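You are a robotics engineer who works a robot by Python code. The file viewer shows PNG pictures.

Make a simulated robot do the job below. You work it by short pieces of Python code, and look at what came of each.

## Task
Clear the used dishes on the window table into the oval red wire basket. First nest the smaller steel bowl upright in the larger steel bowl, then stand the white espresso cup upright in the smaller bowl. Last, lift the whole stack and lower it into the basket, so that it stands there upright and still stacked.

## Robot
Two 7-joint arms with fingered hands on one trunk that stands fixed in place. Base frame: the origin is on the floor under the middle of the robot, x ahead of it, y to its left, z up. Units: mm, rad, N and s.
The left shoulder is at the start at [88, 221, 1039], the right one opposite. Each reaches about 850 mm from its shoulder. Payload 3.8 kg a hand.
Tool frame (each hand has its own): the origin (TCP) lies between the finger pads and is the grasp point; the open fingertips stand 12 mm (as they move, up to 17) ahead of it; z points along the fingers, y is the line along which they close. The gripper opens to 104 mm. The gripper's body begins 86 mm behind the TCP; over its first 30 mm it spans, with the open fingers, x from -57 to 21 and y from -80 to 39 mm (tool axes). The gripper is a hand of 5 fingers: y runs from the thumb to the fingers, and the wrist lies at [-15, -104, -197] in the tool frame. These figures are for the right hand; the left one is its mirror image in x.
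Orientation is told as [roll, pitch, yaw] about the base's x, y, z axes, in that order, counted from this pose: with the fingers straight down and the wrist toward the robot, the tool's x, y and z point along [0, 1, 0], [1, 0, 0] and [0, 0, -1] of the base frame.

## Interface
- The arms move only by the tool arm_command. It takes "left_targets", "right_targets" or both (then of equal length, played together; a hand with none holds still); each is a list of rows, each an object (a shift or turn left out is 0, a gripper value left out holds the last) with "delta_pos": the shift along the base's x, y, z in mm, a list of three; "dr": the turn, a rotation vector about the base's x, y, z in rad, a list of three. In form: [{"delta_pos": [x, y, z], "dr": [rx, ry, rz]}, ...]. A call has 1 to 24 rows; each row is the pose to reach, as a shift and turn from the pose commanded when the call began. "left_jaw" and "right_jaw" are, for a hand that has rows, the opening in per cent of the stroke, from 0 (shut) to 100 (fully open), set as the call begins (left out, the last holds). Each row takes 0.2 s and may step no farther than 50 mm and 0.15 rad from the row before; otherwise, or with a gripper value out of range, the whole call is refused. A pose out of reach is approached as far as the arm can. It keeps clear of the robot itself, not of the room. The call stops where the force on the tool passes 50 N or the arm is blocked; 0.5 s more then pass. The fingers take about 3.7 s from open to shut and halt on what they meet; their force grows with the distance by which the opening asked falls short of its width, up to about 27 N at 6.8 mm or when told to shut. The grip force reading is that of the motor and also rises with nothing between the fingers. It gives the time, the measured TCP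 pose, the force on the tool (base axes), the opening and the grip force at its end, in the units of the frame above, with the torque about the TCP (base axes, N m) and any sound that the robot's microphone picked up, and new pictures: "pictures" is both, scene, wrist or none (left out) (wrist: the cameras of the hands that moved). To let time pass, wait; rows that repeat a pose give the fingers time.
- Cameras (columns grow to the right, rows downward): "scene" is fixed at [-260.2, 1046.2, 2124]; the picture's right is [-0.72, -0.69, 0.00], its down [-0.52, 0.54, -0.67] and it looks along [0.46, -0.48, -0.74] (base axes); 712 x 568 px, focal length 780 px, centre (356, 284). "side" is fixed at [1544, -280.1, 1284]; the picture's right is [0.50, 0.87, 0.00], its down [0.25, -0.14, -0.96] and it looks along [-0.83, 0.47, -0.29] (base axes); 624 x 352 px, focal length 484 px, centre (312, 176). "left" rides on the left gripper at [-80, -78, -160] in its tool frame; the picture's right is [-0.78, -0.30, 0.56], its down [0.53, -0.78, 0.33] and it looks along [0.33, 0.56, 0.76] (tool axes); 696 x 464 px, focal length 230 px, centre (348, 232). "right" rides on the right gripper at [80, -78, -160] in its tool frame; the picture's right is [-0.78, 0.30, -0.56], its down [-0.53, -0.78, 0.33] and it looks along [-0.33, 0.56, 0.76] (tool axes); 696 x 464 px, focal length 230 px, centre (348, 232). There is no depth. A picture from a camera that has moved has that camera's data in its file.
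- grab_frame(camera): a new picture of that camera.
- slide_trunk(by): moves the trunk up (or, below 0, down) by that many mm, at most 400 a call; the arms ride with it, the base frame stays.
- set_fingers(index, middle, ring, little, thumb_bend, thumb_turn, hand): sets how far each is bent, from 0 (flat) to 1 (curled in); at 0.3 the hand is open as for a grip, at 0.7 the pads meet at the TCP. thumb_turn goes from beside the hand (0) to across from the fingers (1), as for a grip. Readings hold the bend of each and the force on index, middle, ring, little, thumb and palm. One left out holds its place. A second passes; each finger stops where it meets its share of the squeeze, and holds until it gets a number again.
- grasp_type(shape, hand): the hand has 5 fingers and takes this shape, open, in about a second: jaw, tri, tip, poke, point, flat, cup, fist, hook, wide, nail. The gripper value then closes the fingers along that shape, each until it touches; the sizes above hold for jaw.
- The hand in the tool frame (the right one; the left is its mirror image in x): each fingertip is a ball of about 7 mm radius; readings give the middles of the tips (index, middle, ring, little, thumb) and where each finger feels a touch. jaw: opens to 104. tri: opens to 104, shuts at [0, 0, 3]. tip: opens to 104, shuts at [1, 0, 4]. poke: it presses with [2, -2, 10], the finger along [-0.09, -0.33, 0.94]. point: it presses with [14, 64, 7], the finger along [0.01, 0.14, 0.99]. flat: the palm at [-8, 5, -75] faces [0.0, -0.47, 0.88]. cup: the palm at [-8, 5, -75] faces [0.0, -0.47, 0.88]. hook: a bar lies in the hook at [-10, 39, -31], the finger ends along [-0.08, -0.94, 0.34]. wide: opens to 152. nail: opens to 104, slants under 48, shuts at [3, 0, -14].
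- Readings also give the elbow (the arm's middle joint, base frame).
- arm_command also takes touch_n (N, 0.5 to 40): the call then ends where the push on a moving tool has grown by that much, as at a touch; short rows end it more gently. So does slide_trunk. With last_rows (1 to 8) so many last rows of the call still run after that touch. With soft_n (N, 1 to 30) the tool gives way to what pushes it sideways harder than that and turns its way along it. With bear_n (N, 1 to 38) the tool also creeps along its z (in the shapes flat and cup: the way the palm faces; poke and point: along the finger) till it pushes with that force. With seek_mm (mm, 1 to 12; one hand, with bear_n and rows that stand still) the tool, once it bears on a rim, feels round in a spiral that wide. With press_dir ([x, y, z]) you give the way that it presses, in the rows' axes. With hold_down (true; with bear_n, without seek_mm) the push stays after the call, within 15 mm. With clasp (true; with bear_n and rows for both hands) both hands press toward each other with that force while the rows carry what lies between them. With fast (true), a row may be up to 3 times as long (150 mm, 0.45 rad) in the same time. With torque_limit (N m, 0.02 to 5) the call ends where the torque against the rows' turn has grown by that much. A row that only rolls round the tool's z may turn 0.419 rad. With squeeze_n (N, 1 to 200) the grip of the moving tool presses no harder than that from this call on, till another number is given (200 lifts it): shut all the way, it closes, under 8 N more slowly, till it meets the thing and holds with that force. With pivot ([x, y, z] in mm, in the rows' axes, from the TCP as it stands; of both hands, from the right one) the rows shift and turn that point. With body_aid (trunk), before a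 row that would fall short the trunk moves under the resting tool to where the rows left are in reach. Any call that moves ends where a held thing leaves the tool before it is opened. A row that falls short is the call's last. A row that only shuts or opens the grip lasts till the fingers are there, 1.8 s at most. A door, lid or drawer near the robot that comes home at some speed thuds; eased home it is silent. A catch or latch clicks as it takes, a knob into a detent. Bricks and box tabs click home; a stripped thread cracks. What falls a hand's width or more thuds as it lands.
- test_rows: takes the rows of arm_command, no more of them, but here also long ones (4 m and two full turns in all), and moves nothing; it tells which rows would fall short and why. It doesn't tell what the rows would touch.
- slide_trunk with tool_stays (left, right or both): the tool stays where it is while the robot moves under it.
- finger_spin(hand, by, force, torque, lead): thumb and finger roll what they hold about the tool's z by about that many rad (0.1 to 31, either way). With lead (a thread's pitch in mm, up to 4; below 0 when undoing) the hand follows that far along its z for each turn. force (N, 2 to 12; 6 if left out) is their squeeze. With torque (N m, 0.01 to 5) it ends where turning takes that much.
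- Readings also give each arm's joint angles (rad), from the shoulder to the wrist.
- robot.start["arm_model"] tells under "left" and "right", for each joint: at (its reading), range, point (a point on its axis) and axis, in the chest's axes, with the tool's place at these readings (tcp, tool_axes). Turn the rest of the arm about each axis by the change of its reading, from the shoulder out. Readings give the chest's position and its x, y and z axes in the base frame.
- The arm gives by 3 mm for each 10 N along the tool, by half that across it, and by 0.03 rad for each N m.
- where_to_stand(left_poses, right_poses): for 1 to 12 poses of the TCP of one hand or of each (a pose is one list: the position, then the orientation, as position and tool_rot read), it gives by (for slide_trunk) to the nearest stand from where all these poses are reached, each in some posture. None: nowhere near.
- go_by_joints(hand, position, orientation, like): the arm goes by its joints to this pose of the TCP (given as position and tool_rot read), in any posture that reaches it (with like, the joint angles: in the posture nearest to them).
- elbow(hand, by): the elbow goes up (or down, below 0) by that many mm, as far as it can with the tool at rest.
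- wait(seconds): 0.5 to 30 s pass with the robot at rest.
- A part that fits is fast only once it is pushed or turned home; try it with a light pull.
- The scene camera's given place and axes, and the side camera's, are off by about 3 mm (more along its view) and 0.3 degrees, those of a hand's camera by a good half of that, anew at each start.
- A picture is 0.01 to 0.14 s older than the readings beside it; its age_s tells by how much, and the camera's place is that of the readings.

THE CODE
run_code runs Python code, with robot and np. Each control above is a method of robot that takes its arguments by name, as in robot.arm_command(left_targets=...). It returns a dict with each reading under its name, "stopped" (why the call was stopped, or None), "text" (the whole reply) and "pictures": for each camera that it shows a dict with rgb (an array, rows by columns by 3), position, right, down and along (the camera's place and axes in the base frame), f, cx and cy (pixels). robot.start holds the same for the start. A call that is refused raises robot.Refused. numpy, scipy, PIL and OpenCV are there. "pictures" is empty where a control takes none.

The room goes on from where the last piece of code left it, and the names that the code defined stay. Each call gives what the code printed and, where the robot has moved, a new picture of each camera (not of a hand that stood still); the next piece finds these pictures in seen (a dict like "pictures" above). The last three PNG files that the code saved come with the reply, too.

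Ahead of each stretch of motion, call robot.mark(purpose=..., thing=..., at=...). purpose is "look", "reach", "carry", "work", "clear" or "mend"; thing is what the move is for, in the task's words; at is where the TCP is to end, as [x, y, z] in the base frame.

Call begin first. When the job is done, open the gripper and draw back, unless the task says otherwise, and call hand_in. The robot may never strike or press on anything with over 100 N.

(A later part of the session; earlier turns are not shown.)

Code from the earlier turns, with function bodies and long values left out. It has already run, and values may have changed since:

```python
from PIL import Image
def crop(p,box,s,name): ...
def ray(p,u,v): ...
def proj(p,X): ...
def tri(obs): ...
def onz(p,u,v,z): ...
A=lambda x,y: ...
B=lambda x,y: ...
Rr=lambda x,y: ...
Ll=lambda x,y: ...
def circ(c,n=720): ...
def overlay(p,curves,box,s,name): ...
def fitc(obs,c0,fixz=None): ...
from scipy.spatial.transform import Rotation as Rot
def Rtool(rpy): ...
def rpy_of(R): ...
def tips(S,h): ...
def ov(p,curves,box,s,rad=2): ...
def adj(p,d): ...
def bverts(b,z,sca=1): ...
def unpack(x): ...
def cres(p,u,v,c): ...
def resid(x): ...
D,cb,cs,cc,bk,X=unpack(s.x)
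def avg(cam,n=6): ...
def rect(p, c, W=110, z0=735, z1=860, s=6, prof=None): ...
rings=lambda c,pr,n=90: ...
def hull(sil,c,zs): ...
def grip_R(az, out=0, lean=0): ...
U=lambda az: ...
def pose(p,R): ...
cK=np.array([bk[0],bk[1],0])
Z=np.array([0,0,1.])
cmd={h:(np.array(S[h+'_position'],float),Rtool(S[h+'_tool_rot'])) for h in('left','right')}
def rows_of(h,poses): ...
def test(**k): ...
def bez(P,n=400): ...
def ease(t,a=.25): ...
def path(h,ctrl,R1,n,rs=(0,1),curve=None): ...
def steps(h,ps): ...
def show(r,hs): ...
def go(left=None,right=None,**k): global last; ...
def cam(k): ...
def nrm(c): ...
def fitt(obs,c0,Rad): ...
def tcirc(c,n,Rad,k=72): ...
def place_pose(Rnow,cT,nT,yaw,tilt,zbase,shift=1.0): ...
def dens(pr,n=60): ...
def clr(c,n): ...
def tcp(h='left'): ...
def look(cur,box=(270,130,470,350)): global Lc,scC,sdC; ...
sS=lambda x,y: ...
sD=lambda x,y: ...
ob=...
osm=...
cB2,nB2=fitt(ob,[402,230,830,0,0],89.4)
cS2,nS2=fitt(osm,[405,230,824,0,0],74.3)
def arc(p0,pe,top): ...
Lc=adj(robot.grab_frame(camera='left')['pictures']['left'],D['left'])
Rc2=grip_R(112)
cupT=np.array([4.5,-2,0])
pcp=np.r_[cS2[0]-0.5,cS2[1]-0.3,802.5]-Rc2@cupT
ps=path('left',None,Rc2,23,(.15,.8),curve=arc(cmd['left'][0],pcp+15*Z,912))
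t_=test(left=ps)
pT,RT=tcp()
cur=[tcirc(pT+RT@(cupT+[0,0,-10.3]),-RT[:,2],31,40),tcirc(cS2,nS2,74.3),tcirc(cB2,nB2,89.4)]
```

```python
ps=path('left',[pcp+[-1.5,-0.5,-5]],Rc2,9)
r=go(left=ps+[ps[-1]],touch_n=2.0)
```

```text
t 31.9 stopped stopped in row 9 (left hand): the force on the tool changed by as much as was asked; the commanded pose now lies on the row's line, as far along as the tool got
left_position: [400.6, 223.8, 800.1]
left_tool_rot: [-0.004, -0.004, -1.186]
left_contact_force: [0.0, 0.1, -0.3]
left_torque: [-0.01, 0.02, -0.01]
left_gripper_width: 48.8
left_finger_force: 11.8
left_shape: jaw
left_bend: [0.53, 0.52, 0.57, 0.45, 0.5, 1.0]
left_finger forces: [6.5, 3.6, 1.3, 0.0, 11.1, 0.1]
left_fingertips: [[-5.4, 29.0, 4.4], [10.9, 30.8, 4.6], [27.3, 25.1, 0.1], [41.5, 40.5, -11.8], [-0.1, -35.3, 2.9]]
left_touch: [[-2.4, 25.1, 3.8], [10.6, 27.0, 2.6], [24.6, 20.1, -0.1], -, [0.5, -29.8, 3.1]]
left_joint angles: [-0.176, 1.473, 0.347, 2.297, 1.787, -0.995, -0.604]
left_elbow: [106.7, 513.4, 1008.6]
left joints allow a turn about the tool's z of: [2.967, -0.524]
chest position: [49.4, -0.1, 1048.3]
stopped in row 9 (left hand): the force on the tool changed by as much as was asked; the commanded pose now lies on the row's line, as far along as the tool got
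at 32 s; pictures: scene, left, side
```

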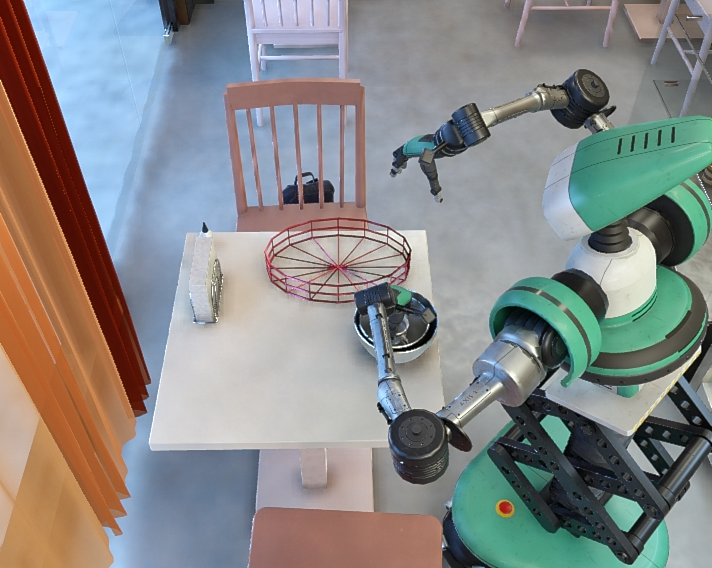

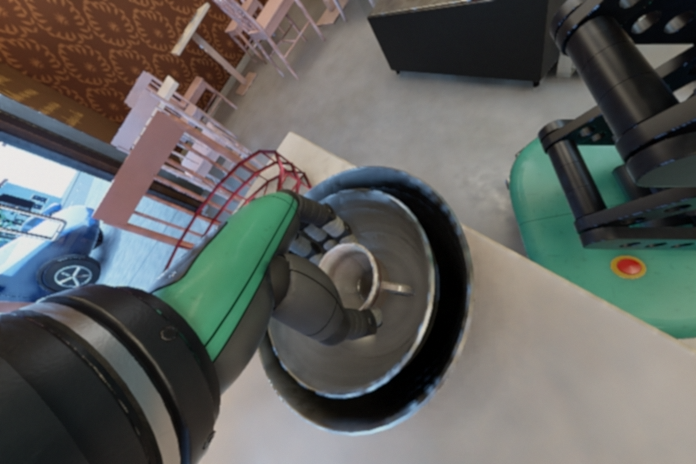

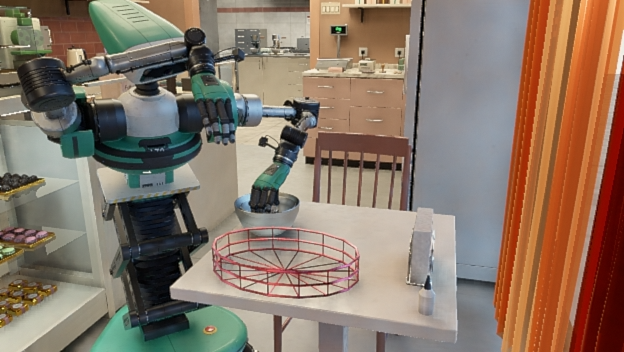

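```python
Lplace=cam('left')
p0,Rn=cmd['left'];pe=p0+52*Z
robot.mark(purpose='clear',thing='white espresso cup',at=pe.tolist())
r=go(left=[cmd['left']],left_jaw=72)
if r['left_gripper_width']>70 and max(r['left_finger forces'])<1:
    r=go(left=path('left',[pe],Rn,5))
```

```text
t 33.5 stopped None
left_position: [399.9, 224.3, 801.1]
left_tool_rot: [-0.004, -0.004, -1.186]
left_contact_force: [-0.2, 0.8, 0.1]
left_mean force: [0.09, -0.16, 0.0]
left_torque: [0.02, 0.0, -0.01]
left_gripper_width: 76.4
left_finger_force: 0.2
left_shape: jaw
left_bend: [0.41, 0.41, 0.42, 0.42, 0.4, 0.99]
left_finger forces: [0.1, 0.1, 0.0, 0.1, 0.0, 0.0]
left_fingertips: [[-6.2, 45.0, 4.6], [11.3, 44.2, 4.1], [28.1, 43.6, 0.8], [42.4, 46.2, -13.2], [-0.2, -46.2, 3.7]]
left_joint angles: [-0.178, 1.461, 0.353, 2.3, 1.78, -1.002, -0.602]
left_elbow: [103.1, 514.0, 1004.8]
left joints allow a turn about the tool's z of: [2.967, -0.524]
chest position: [49.4, -0.1, 1048.4]
t 35.2 stopped None
left_position: [401.2, 225.0, 852.0]
left_tool_rot: [-0.004, -0.004, -1.186]
left_contact_force: [-0.2, 0.2, 0.6]
left_torque: [0.04, 0.03, 0.01]
left_gripper_width: 75.8
left_finger_force: 0.0
left_shape: jaw
left_bend: [0.41, 0.41, 0.42, 0.42, 0.41, 0.99]
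left_finger forces: [0.0, 0.0, 0.1, 0.0, 0.0, 0.1]
left_fingertips: [[-6.2, 45.0, 4.6], [11.3, 44.2, 4.1], [28.3, 45.3, 0.2], [42.4, 46.2, -13.2], [0.5, -45.2, 2.3]]
left_joint angles: [-0.091, 1.466, 0.442, 2.304, 1.873, -1.126, -0.548]
left_elbow: [105.8, 513.8, 1011.4]
left joints allow a turn about the tool's z of: [2.967, -0.524]
chest position: [49.4, -0.1, 1048.3]
at 35 s; pictures: scene, left, side
```

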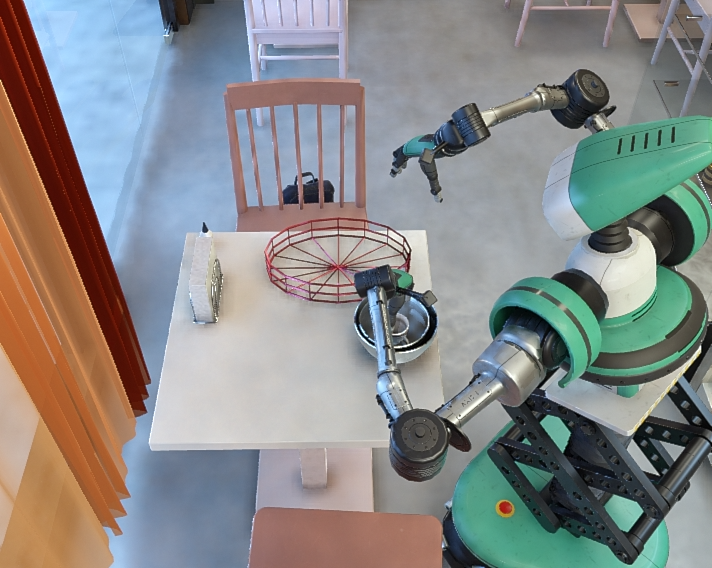

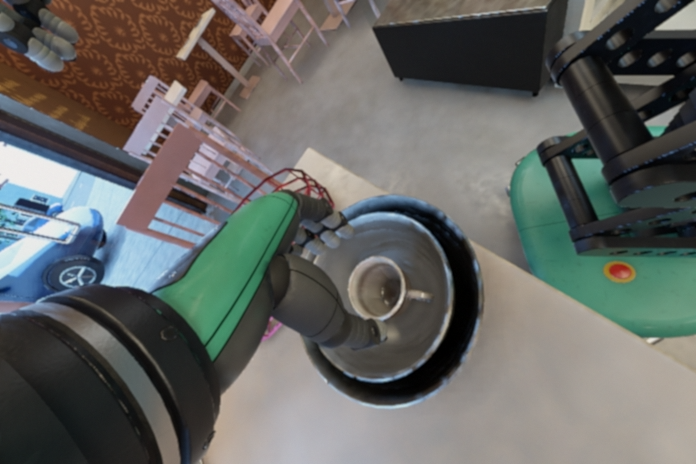

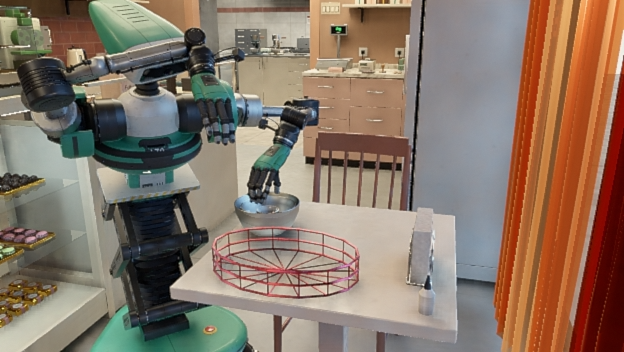

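```python
look([],(270,190,490,410))
Image.fromarray(ov(Lplace,[],(250,155,490,445),4)).save('c.png')
```

```text
at 35 s; pictures: a.png, b.png, c.png
```

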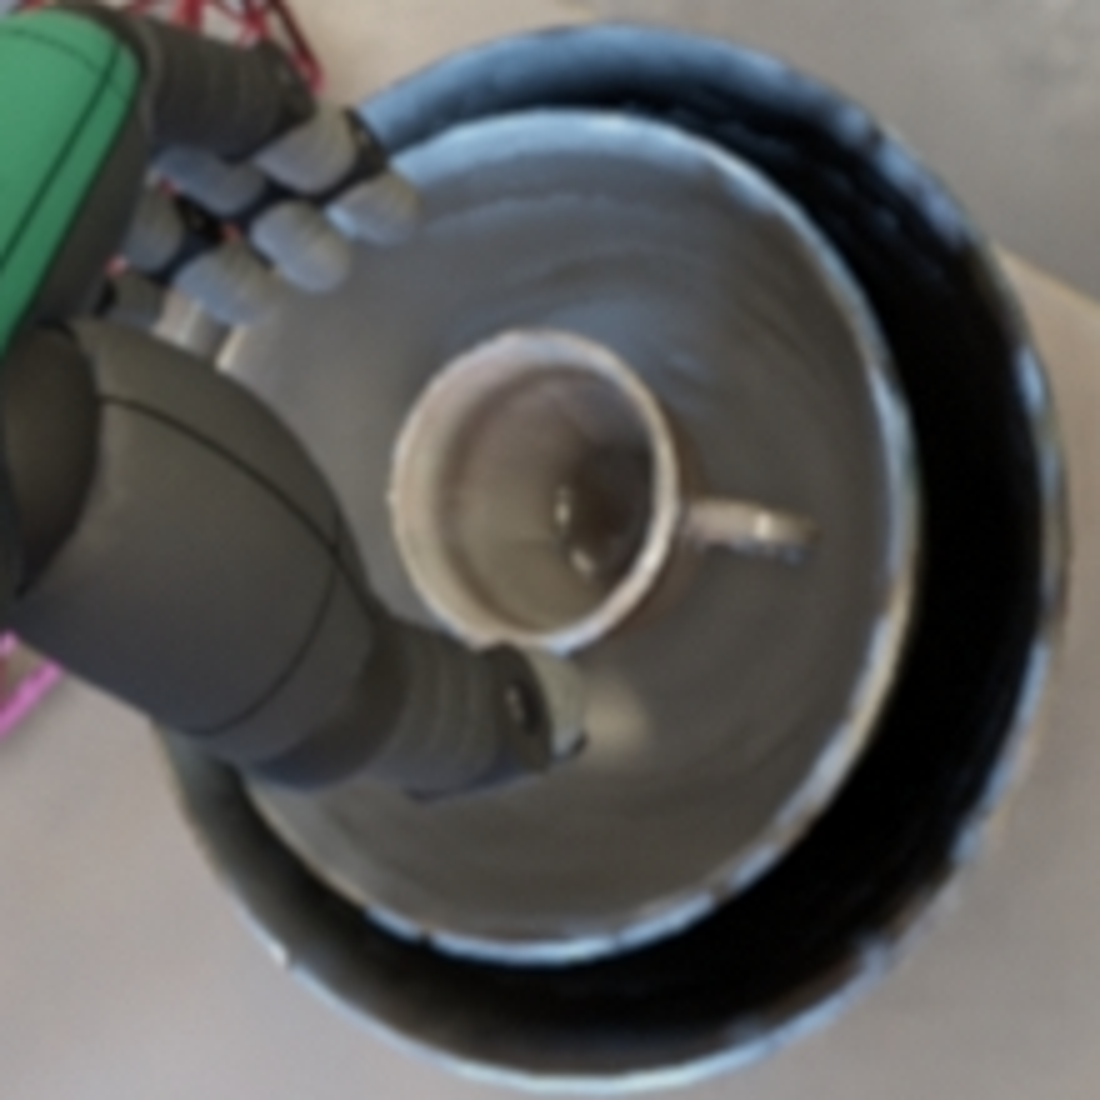

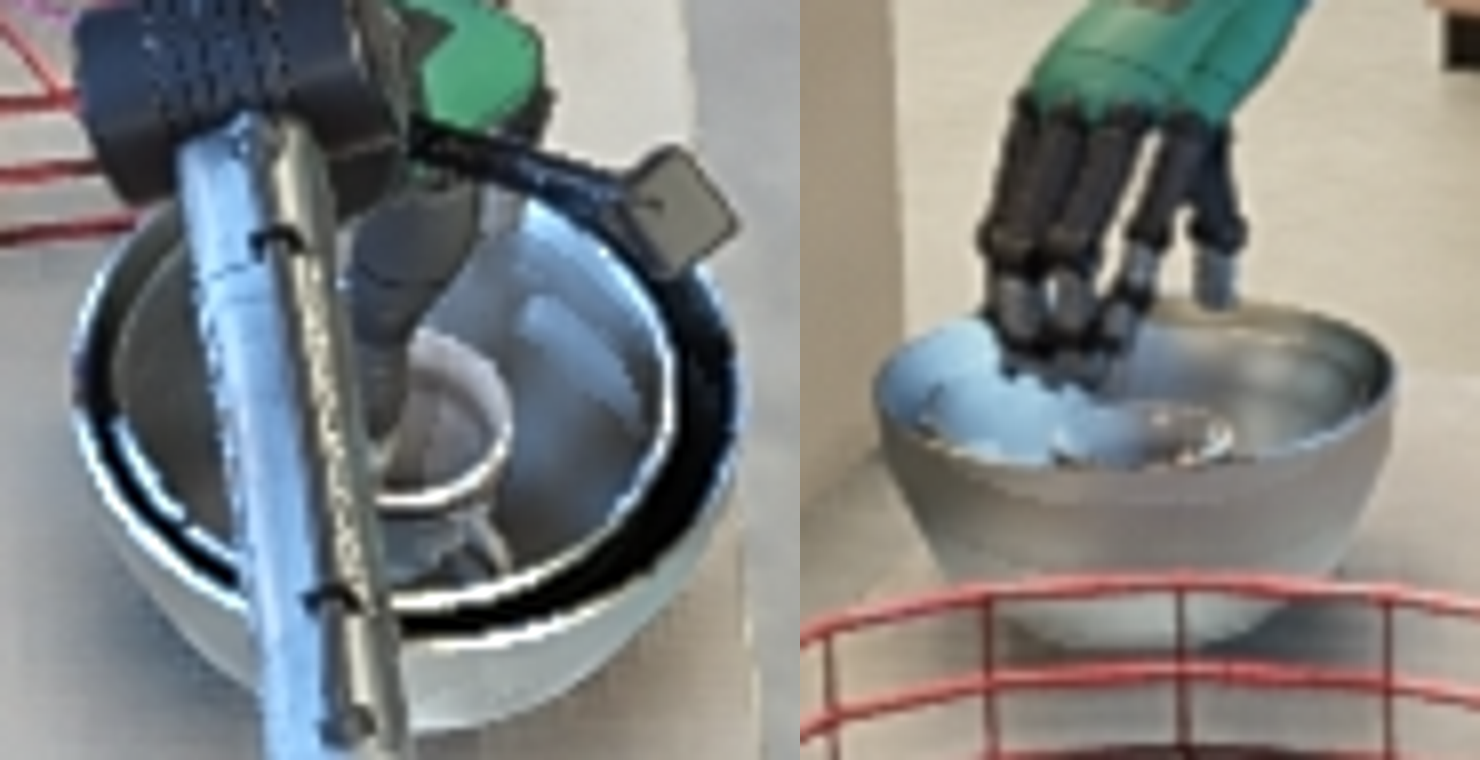

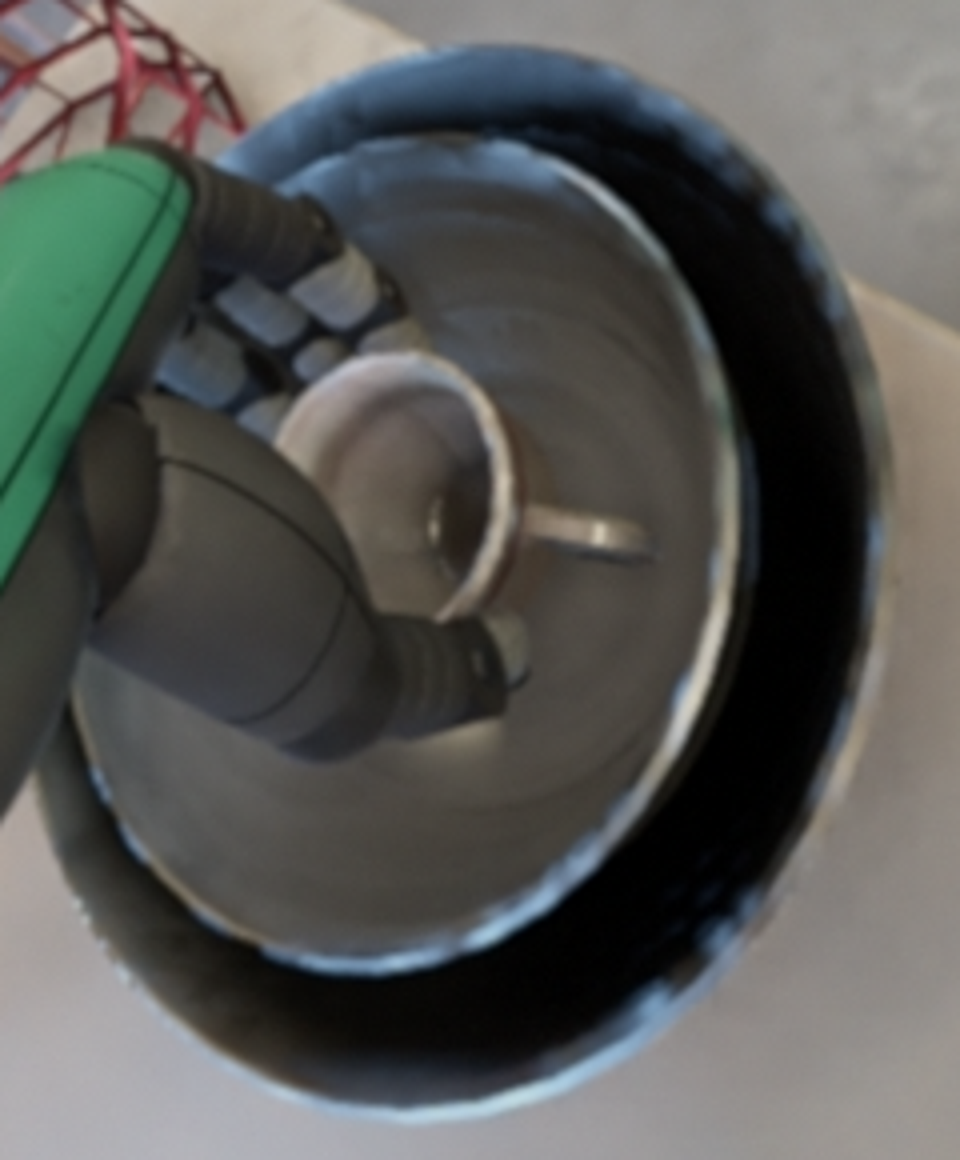

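```python
La=lambda x,y:(Lc,270+x/5,190+y/5)
Lb=lambda x,y:(Lplace,250+x/4,155+y/4)
ob2=[La(*a) for a in[(400,78),(610,20),(850,95),(1000,260),(1070,520),(1010,800),(850,1003),(590,1094),(350,1012),(190,810)]]+[Lb(*a) for a in[(280,110),(490,42),(720,120),(860,330),(893,520),(820,850),(650,1050),(420,1124),(200,1055),(70,890)]]
os2=[La(*a) for a in[(420,140),(570,107),(780,188),(890,370),(920,540),(850,770),(720,910),(530,967),(350,912),(262,815)]]+[Lb(*a) for a in[(320,162),(450,131),(610,190),(722,370),(742,520),(680,765),(540,922),(370,978),(190,912),(88,765)]]
oc2=[La(*a) for a in[(390,490),(430,385),(540,328),(640,378),(683,500),(640,602),(555,655),(430,595)]]
cB3,nB3=fitt(ob+ob2,[402,230,830,0,0],90)
cS3,nS3=fitt(osm+os2,[405,230,824,0,0],75)
cC3,nC3=fitt(oc2+[sS(513,420),sS(420,326),sS(420,508),sD(1235,435),sD(1052,438),sD(1150,401)],[405,230,810,0,0],31)
cB3h=np.r_[cB3[:2],0];cS3h=np.r_[cS3[:2],0]
for az in (70,78,86):
  for out,lean in ((10,5),(15,0),(15,5),(15,10),(10,15),(20,5),(15,15)):
    RL=grip_R(az,out,lean);RR=grip_R(az+180,out,-lean)
    seq=[(cB3h,860),(cB3h,808),(cB3h,890),(cK,890),(cK,812),(cK,880)]
    print('stack',az,out,lean,test(left=[(c+77*U(az)+z*Z,RL) for c,z in seq],right=[(c-77*U(az)+z*Z,RR) for c,z in seq])[:125])
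```

```text
centre [398.88  229.736 829.986] n [0.007 0.011 1.   ] tilt 0.7 toward 56.0 res [ 0.8  0.8  0.4  0.4  0.3 -1.4 -1.3 -1.3  0.1 -0.3 -0.2  0.   0.5  0.3 -0.3 -1.1  0.6  0.7  0.4  0.3 -0.6 -1.9 -1.6 -0.9 -1.2 -1.3 -0.5 -0.3  0.5
 -0.  -0.   1.5  1.8  0.4  1.   0.4]
centre [403.948 230.222 825.246] n [-0.013  0.021  1.   ] tilt 1.4 toward 121.0 res [ 0.9  0.9  0.1  0.2  0.3 -0.8 -0.9 -1.6 -0.1 -0.3 -0.  -0.2 -0.4  0.5  1.   1.3 -1.1 -0.5 -1.5 -0.9 -0.1  0.9 -0.5 -1.7 -0.   1.   0.3  0.3  0.8
  0.6  0.4 -0.1 -0.1]
centre [402.283 227.703 810.843] n [0.004 0.072 0.997] tilt 4.1 toward 87.0 res [ 0.6 -0.3 -0.  -0.   0.7 -0.3  0.1 -1.  -1.5  0.1 -0.7  0.9 -0.1  0.1]
stack 70 10 5 left hand would fall short: row 4, 5, 6 (row 4: joint 1, 2 at its end (1 is at the shoulder); short by 45.0 mm and 0.0 rad; t
stack 70 15 0 left hand would fall short: row 4, 5, 6 (row 4: joint 1, 2 at its end (1 is at the shoulder); short by 67.0 mm and 0.0 rad; n
stack 70 15 5 left hand would fall short: row 4, 5, 6 (row 4: joint 1, 2 at its end (1 is at the shoulder); short by 51.0 mm and 0.0 rad; t
stack 70 15 10 left hand would fall short: row 4, 5, 6 (row 4: joint 1, 2 at its end (1 is at the shoulder); short by 34.0 mm and 0.0 rad; t
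stack 70 10 15 right hand would fall short: row 4, 5, 6 (row 4: joint 7 at its end (1 is at the shoulder); short by 41.0 mm and 0.0 rad; ano
stack 70 20 5 left hand would fall short: row 4, 5, 6 (row 4: joint 6 at its end (1 is at the shoulder); short by 46.0 mm and 0.0 rad; no c
stack 70 15 15 left hand would fall short: row 4, 5, 6 (row 4: joint 1, 2, 5 at its end (1 is at the shoulder); short by 19.0 mm and 0.0 rad
stack 78 10 5 right hand would fall short: row 4, 5, 6 (row 4: joint 7 at its end (1 is at the shoulder); short by 171.0 mm and 0.0 rad; an
stack 78 15 0 left hand would fall short: row 4, 5, 6 (row 4: the arm is stretched; short by 21.0 mm and 0.0 rad; the last pose is in reach
stack 78 15 5 left hand would fall short: row 4, 5, 6 (row 4: joint 1, 2 at its end (1 is at the shoulder); short by 18.0 mm and 0.0 rad; t
stack 78 15 10 every row is in reach
stack 78 10 15 right hand would fall short: row 4, 5, 6 (row 4: joint 7 at its end (1 is at the shoulder); short by 114.0 mm and 0.0 rad; an
stack 78 20 5 left hand would fall short: row 4, 5, 6 (row 4: the arm is stretched; short by 11.0 mm and 0.0 rad; the last pose is in reach
stack 78 15 15 every row is in reach
stack 86 10 5 right hand would fall short: row 4, 5, 6 (row 4: joint 7 at its end (1 is at the shoulder); short by 246.0 mm and 0.0 rad; an
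stack 86 15 0 right hand would fall short: row 3, 4, 5, 6 (row 3: joint 7 at its end (1 is at the shoulder); short by 44.0 mm and 0.0 rad; 
stack 86 15 5 every row is in reach
stack 86 15 10 every row is in reach
stack 86 10 15 right hand would fall short: row 4, 5, 6 (row 4: joint 7 at its end (1 is at the shoulder); short by 187.0 mm and 0.0 rad; an
stack 86 20 5 every row is in reach
stack 86 15 15 every row is in reach
at 35 s; pictures: scene, side
```

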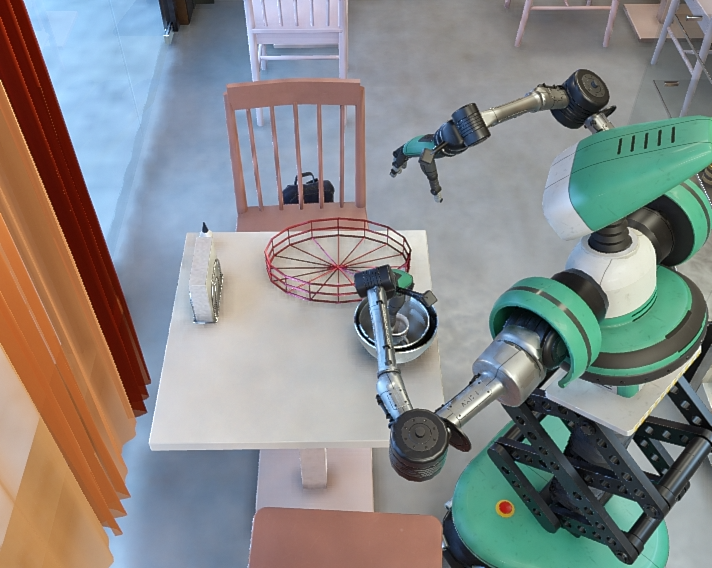

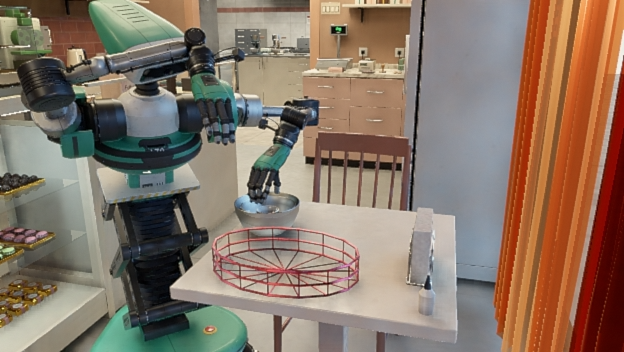

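```python
az=83;RL=grip_R(az,15,11);RR=grip_R(az+180,15,-11)
mid=np.array([401.5,229.4,811.0]);rg=78.5
pL,pR=mid+rg*U(az),mid-rg*U(az)
p0=cmd['left'][0]
upL=-grip_R(az,8)[:,2];upR=-grip_R(az+180,8)[:,2]
psL=path('left',[p0+22*Z+30*U(az),pL+80*upL,pL+45*upL,pL],RL,17,(0,.7))
psR=path('right',[pR+130*upR,pR+70*upR,pR],RR,17,(0,.85))
print(steps('left',psL),steps('right',psR))
# lowest height of the left thumb tip while it crosses the rims (worst case: still wide open)
for p,R in psL[::2]:
    th=p+R@[0,-35,3];print(np.round([np.hypot(*(th-mid)[:2]),th[2]]),end=' ')
off=np.r_[cK[:2]-cB3h[:2],0]
ext=lambda p,R:[(p+80*Z,R),(p+off+80*Z,R),(p+off+3*Z,R),(p+off+60*Z,R)]
t_=test(left=psL+ext(pL,RL),right=psR+ext(pR,RR));print(t_)
if t_.startswith('every') and max(steps('right',psR)[1],steps('left',psL)[1])<.15:
    robot.mark(purpose='reach',thing='stack of bowls and cup',at=pR.tolist())
    r=go(left=psL,right=psR,left_jaw=33,right_jaw=33)
```

```text
(np.float64(11.1), 0.065) (np.float64(22.3), 0.134)
[ 31. 850.] [ 39. 853.] [ 56. 860.] [ 78. 863.] [ 99. 859.] [113. 842.] [114. 820.] [112. 804.] [112. 799.] every row is in reach
t 39.1 stopped None
left_position: [411.5, 308.0, 810.4]
left_tool_rot: [0.19, -0.262, -1.687]
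left_contact_force: [-0.1, -0.6, -0.3]
left_torque: [0.01, 0.0, -0.01]
left_gripper_width: 33.4
left_finger_force: 0.1
left_shape: jaw
left_bend: [0.57, 0.57, 0.57, 0.57, 0.58, 1.0]
left_finger forces: [0.1, 0.1, 0.0, 0.0, 0.1, 0.0]
left_fingertips: [[-6.3, 24.0, 3.6], [11.2, 24.2, 4.1], [28.4, 24.6, 0.1], [42.7, 27.4, -12.1], [0.1, -25.9, 3.0]]
left_joint angles: [-0.056, 1.185, 0.384, 1.923, 2.126, -1.452, -1.525]
left_elbow: [83.0, 496.9, 936.3]
right_position: [391.2, 149.2, 811.3]
right_tool_rot: [-0.192, -0.261, 1.448]
right_contact_force: [-0.2, 0.2, 0.0]
right_torque: [-0.02, 0.0, 0.0]
right_gripper_width: 35.7
right_finger_force: 0.1
right_shape: jaw
right_bend: [0.57, 0.57, 0.57, 0.57, 0.56, 1.0]
right_finger forces: [0.0, 0.0, 0.1, 0.0, 0.0, 0.0]
right_fingertips: [[6.2, 24.2, 3.4], [-11.7, 23.9, 2.8], [-26.8, 25.6, 0.3], [-42.4, 26.7, -12.2], [0.2, -25.2, 3.0]]
right_joint angles: [1.778, 0.461, -1.71, 2.149, -2.3, 0.675, -2.62]
right_elbow: [360.7, -328.0, 1014.6]
left joints allow a turn about the tool's z of: [2.094, -1.571]
right joints allow a turn about the tool's z of: [6.283, -0.175]
chest position: [49.5, -0.1, 1048.0]
at 39 s; pictures: scene, right, left, side
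```

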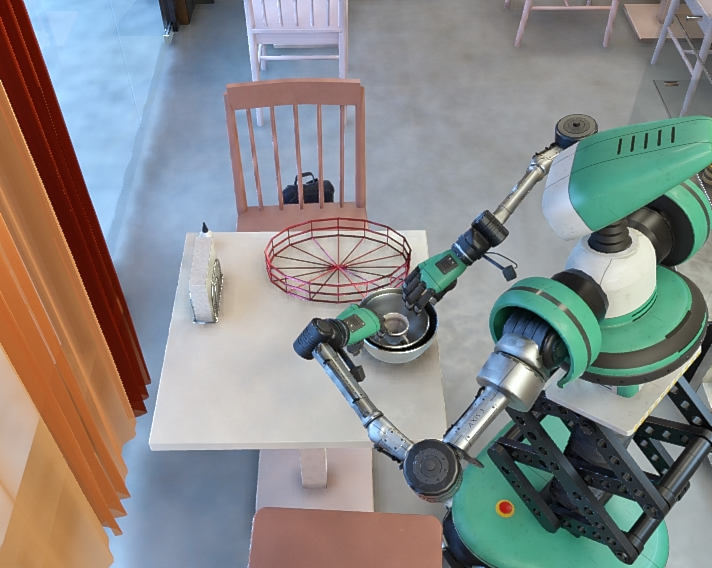

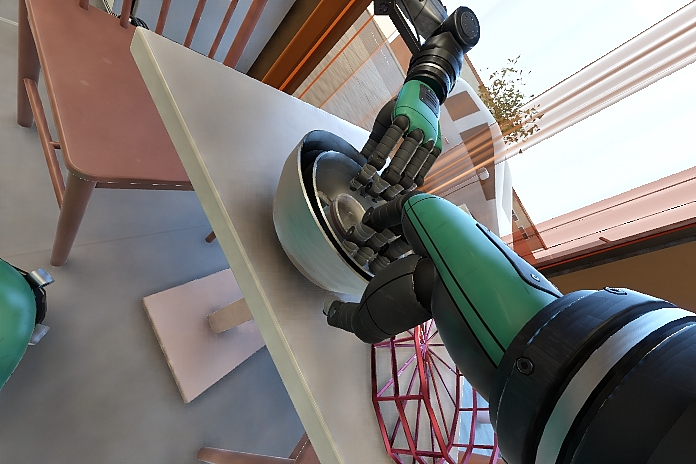

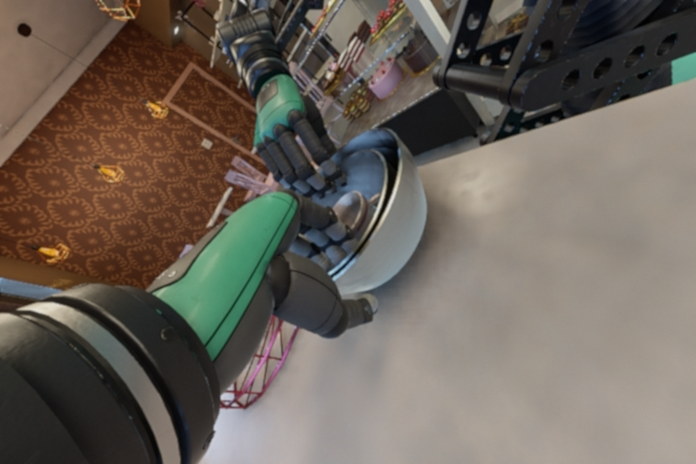

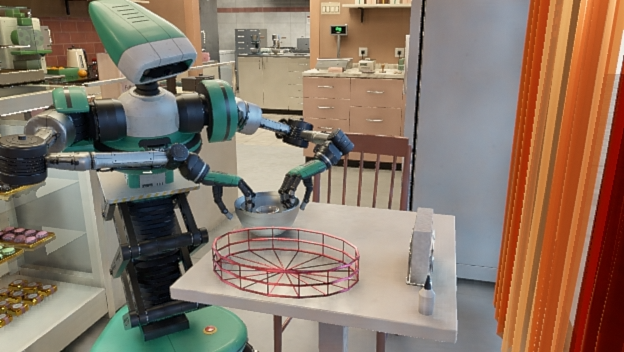

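```python
cur=[tcirc(cS3,nS3,74.5),tcirc(cB3,nB3,89.5),tips(last,'left'),tips(last,'right')]
Image.fromarray(np.hstack([ov(cam('right'),cur,(255,115,425,345),4),ov(cam('left'),cur,(271,115,441,345),4)])).save('a.png')
for h in('left','right'):
    T=tips(last,h);print(h,np.hypot(*(T[:4]-[405,229.7,0])[:,:2].T),np.hypot(*(T[4]-[400,229.5,0])[:2]),T[:,2])
def two(curve,n,yaw=0,rs=(0,1),a=.25):
    m0=(cmd['left'][0]+cmd['right'][0])/2
    L=np.r_[0,np.cumsum(np.linalg.norm(np.diff(curve,axis=0),axis=1))]+np.arange(len(curve))*1e-9
    t=np.arange(1,n+1)/n;s=ease(t,a)*L[-1];M=np.stack([np.interp(s,L,curve[:,i]) for i in range(3)],1)
    Y=[Rot.from_rotvec([0,0,np.radians(yaw)*e]).as_matrix() for e in ease((t-rs[0])/(rs[1]-rs[0]))]
    return {h:[(m+y@(cmd[h][0]-m0),y@cmd[h][1]) for m,y in zip(M,Y)] for h in('left','right')}
midK=np.r_[cK[:2]+[1.5,0],811+5.5]
for yaw in(-10,-5,0,5,10):
  for ex in (0,20):
    print(yaw,ex,test(**two(arc(mid,midK+[ex,0,0],900),24,yaw))[:150])
```

```text
left [54.728 55.417 61.561 68.16 ] 103.60493032772445 [812.053 814.822 821.857 836.763 800.864]
right [57.786 58.931 62.31  70.527] 104.36047761314623 [813.177 816.969 822.562 837.577 801.915]
-10 0 left hand would fall short: row 20, 21, 22, 23, 24 (row 20: the arm is stretched; short by 8.0 mm and 0.0 rad; the last pose is in reach with the trun
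-10 20 left hand would fall short: row 18, 19, 20, 21, 22, 23, 24 (row 18: joint 1, 2 at its end (1 is at the shoulder); short by 24.0 mm and 0.017 rad; the 
-5 0 every row is in reach
-5 20 left hand would fall short: row 19, 20, 21, 22, 23, 24 (row 19: the arm is stretched; short by 4.0 mm and 0.0 rad; the last pose is in reach with the 
0 0 every row is in reach
0 20 every row is in reach
5 0 every row is in reach
5 20 every row is in reach
10 0 every row is in reach
10 20 every row is in reach
at 39 s; pictures: scene, side, a.png
```

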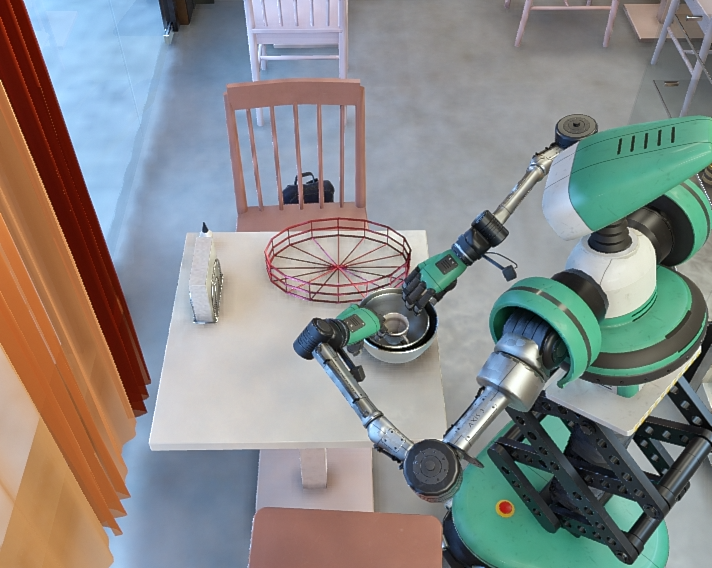

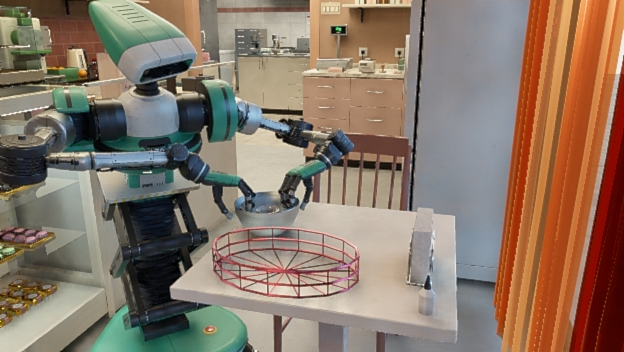

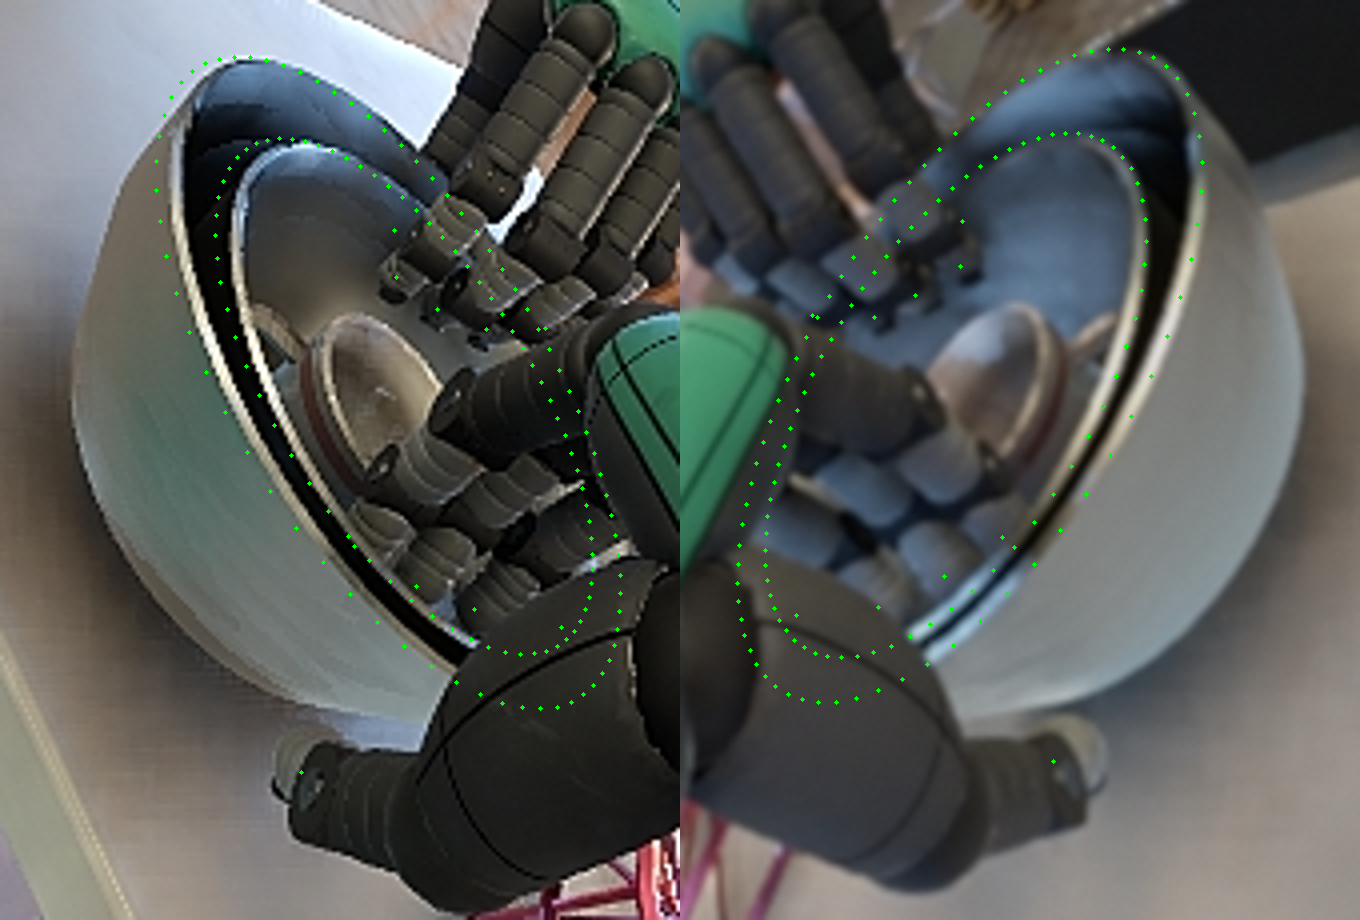

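```python
r=go(left=[cmd['left']],right=[cmd['right']],left_jaw=0,right_jaw=0,squeeze_n=14)
```

```text
t 44.4 stopped None
left_position: [411.0, 307.7, 809.5]
left_tool_rot: [0.196, -0.259, -1.695]
left_contact_force: [-0.2, -2.8, 0.5]
left_mean force: [-0.41, -1.76, 0.16]
left_torque: [0.04, -0.07, -0.15]
left_gripper_width: 10.6
left_finger_force: 14.2
left_shape: jaw
left_bend: [0.66, 0.66, 0.63, 0.66, 0.67, 1.0]
left_finger forces: [7.3, 3.2, 1.6, 2.7, 12.6, 0.0]
left_fingertips: [[-5.6, 12.1, 3.9], [11.1, 13.6, 3.3], [27.5, 16.8, -0.9], [43.4, 14.2, -12.3], [0.1, -11.2, 2.3]]
left_touch: [[-7.9, 7.7, 3.2], [13.2, 8.1, 2.9], [29.0, 11.8, -1.2], [43.8, 11.1, -10.5], [0.0, -5.8, 1.5]]
left_joint angles: [-0.054, 1.187, 0.38, 1.925, 2.124, -1.452, -1.531]
left_elbow: [78.4, 493.4, 936.6]
right_position: [391.7, 149.4, 811.6]
right_tool_rot: [-0.195, -0.258, 1.455]
right_contact_force: [0.8, 2.4, -1.1]
right_mean force: [0.26, 1.75, -0.4]
right_torque: [-0.05, -0.05, 0.06]
right_gripper_width: 20.4
right_finger_force: 14.3
right_shape: jaw
right_bend: [0.61, 0.62, 0.57, 0.65, 0.63, 1.0]
right_finger forces: [6.2, 4.7, 2.2, 0.0, 10.8, 0.1]
right_fingertips: [[6.0, 19.6, 2.9], [-11.5, 17.7, 4.2], [-28.1, 23.2, -0.3], [-41.8, 15.7, -12.3], [1.2, -12.5, 2.0]]
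right_touch: [[7.0, 15.5, 3.3], [-12.6, 12.6, 2.2], [-29.0, 19.1, -0.1], -, [1.1, -7.1, 3.3]]
right_joint angles: [1.782, 0.457, -1.712, 2.145, -2.295, 0.67, -2.628]
right_elbow: [363.1, -325.7, 1016.7]
left joints allow a turn about the tool's z of: [2.094, -1.571]
right joints allow a turn about the tool's z of: [6.283, -0.175]
chest position: [49.7, -0.0, 1048.0]
at 45 s; pictures: scene, right, left, side
```

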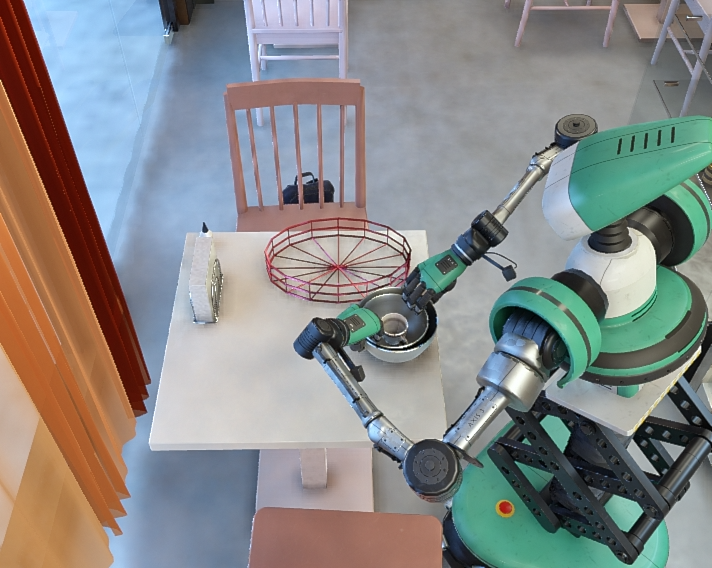

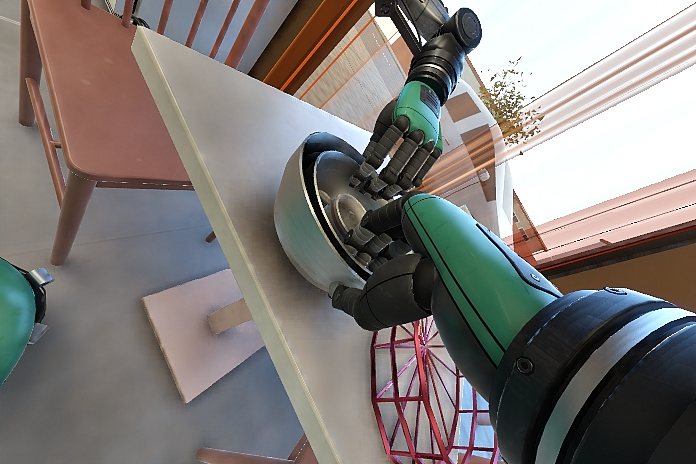

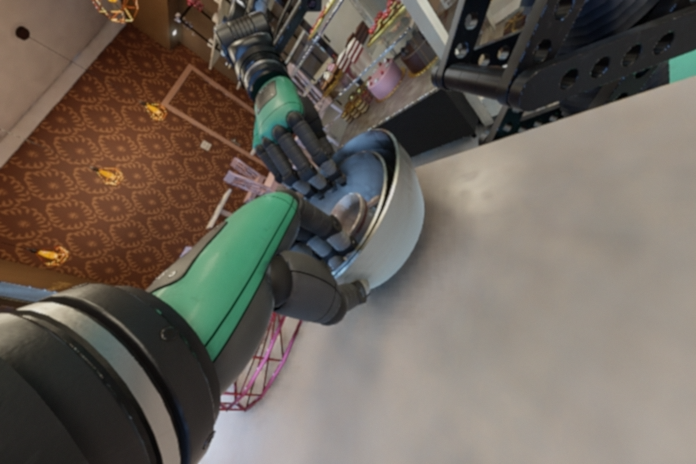

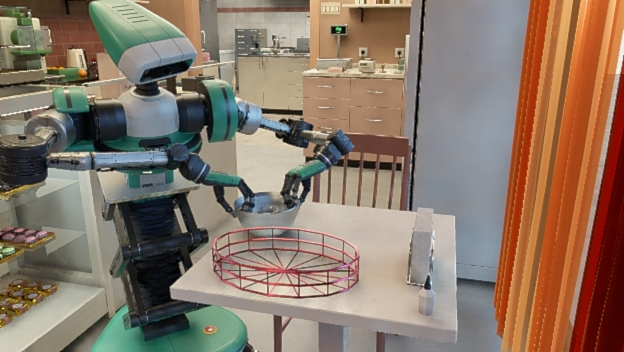

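```python
def look2(d=np.zeros(3)):
    cur=[tcirc(cS2+d,Z,74.5),tcirc(cB2+d,Z,89.5)]
    Image.fromarray(np.hstack([ov(cam('right'),cur,(255,115,425,345),4,1),ov(cam('left'),cur,(271,115,441,345),4,1)])).save('a.png')
    ims=[]
    for k in('scene','side'):
        c=cam(k);u,v=proj(c,cB2+d-20*Z)[0].astype(int);ims.append(ov(c,cur,(u-60,v-55,u+60,v+55),6,1))
    Image.fromarray(np.hstack(ims)).save('b.png')
look2()
```

```text
at 45 s; pictures: a.png, b.png
```

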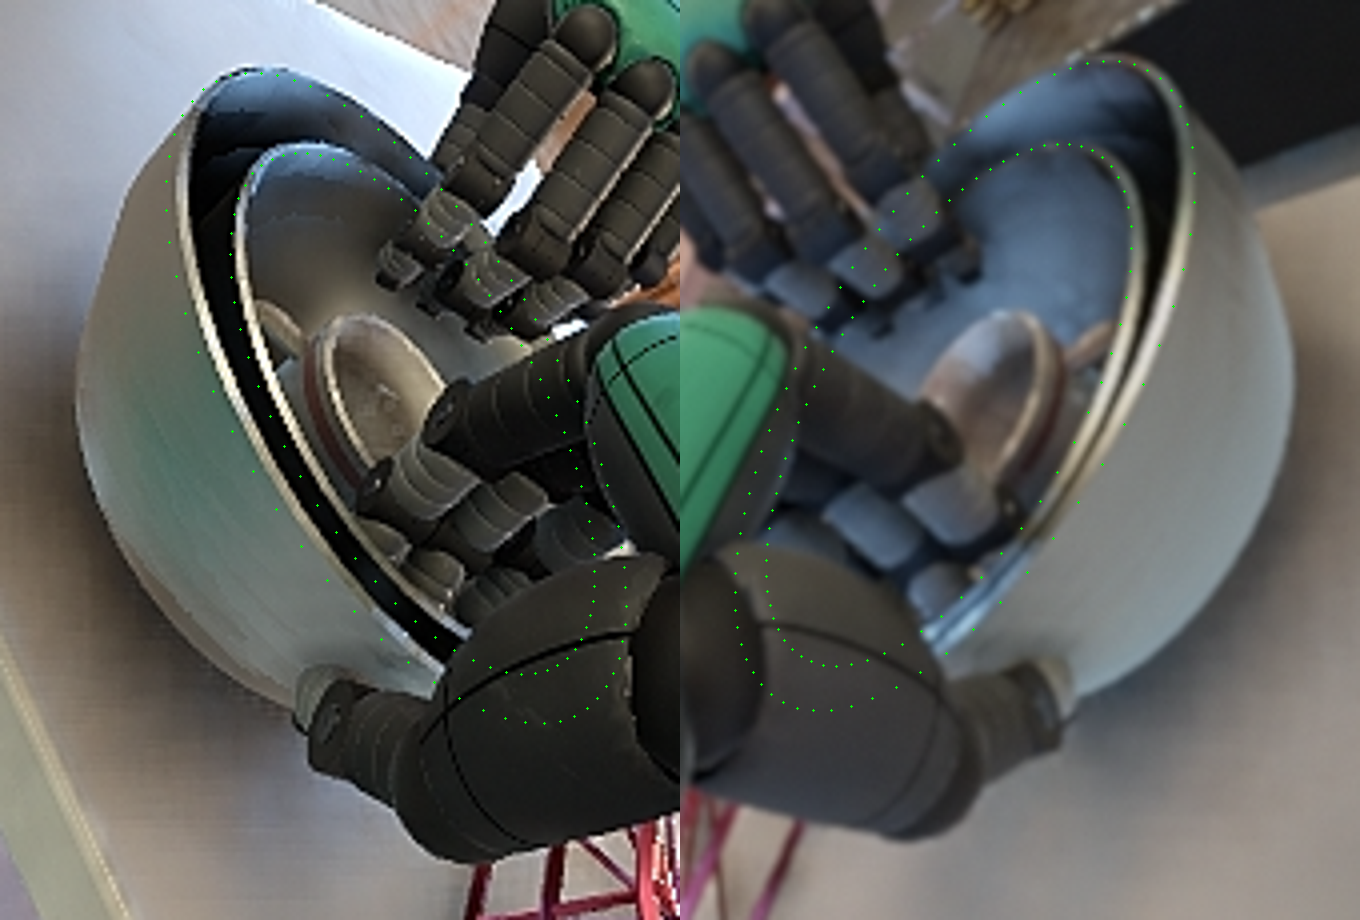

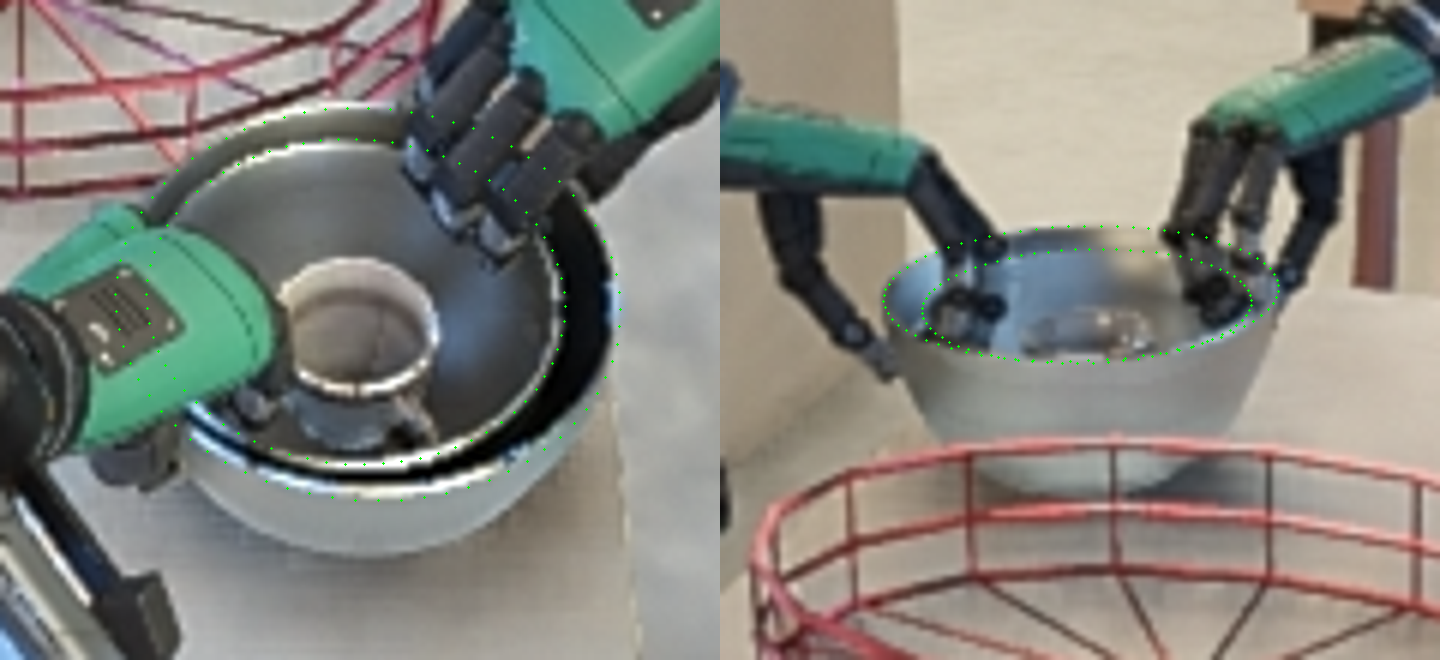

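```python
robot.mark(purpose='carry',thing='stack of bowls and cup',at=(midK-rg*U(az+4)).tolist())
r=go(**two(bez([mid,mid+32*Z]),6))
```

```text
t 47.1 stopped None
left_position: [411.4, 308.3, 841.8]
left_tool_rot: [0.193, -0.259, -1.694]
left_contact_force: [0.1, -1.0, -3.5]
left_torque: [0.02, 0.01, -0.04]
left_gripper_width: 10.6
left_finger_force: 13.7
left_shape: jaw
left_bend: [0.66, 0.66, 0.63, 0.67, 0.67, 1.0]
left_finger forces: [6.8, 2.2, 1.7, 1.4, 11.3, 0.1]
left_fingertips: [[-5.6, 12.1, 3.9], [9.7, 12.4, 4.1], [27.2, 17.4, 0.2], [42.1, 13.3, -12.4], [0.1, -11.3, 2.9]]
left_touch: [[-6.9, 8.2, 3.5], [12.4, 8.1, 3.0], [29.1, 12.5, 0.0], [42.6, 10.0, -8.7], [-0.3, -5.6, 3.2]]
left_joint angles: [-0.024, 1.208, 0.431, 1.939, 2.161, -1.491, -1.464]
left_elbow: [86.4, 500.1, 941.2]
right_position: [391.6, 150.5, 842.4]
right_tool_rot: [-0.194, -0.258, 1.453]
right_contact_force: [0.3, 2.1, -2.1]
right_torque: [-0.01, 0.01, 0.03]
right_gripper_width: 19.6
right_finger_force: 14.0
right_shape: jaw
right_bend: [0.61, 0.62, 0.58, 0.65, 0.64, 1.0]
right_finger forces: [5.8, 3.5, 1.9, 0.0, 10.1, 0.0]
right_fingertips: [[6.1, 19.1, 4.3], [-9.7, 16.9, 3.7], [-28.1, 23.7, 0.1], [-41.8, 15.7, -12.3], [1.2, -12.5, 2.0]]
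right_touch: [[6.7, 14.8, 3.5], [-12.3, 12.1, 2.5], [-28.4, 18.2, -0.3], -, [1.0, -7.6, 2.8]]
right_joint angles: [1.848, 0.461, -1.672, 2.159, -2.192, 0.695, -2.646]
right_elbow: [360.9, -328.9, 1032.9]
left joints allow a turn about the tool's z of: [2.094, -1.571]
right joints allow a turn about the tool's z of: [6.283, -0.175]
chest position: [49.9, 0.2, 1048.0]
at 47 s; pictures: scene, right, left, side
```

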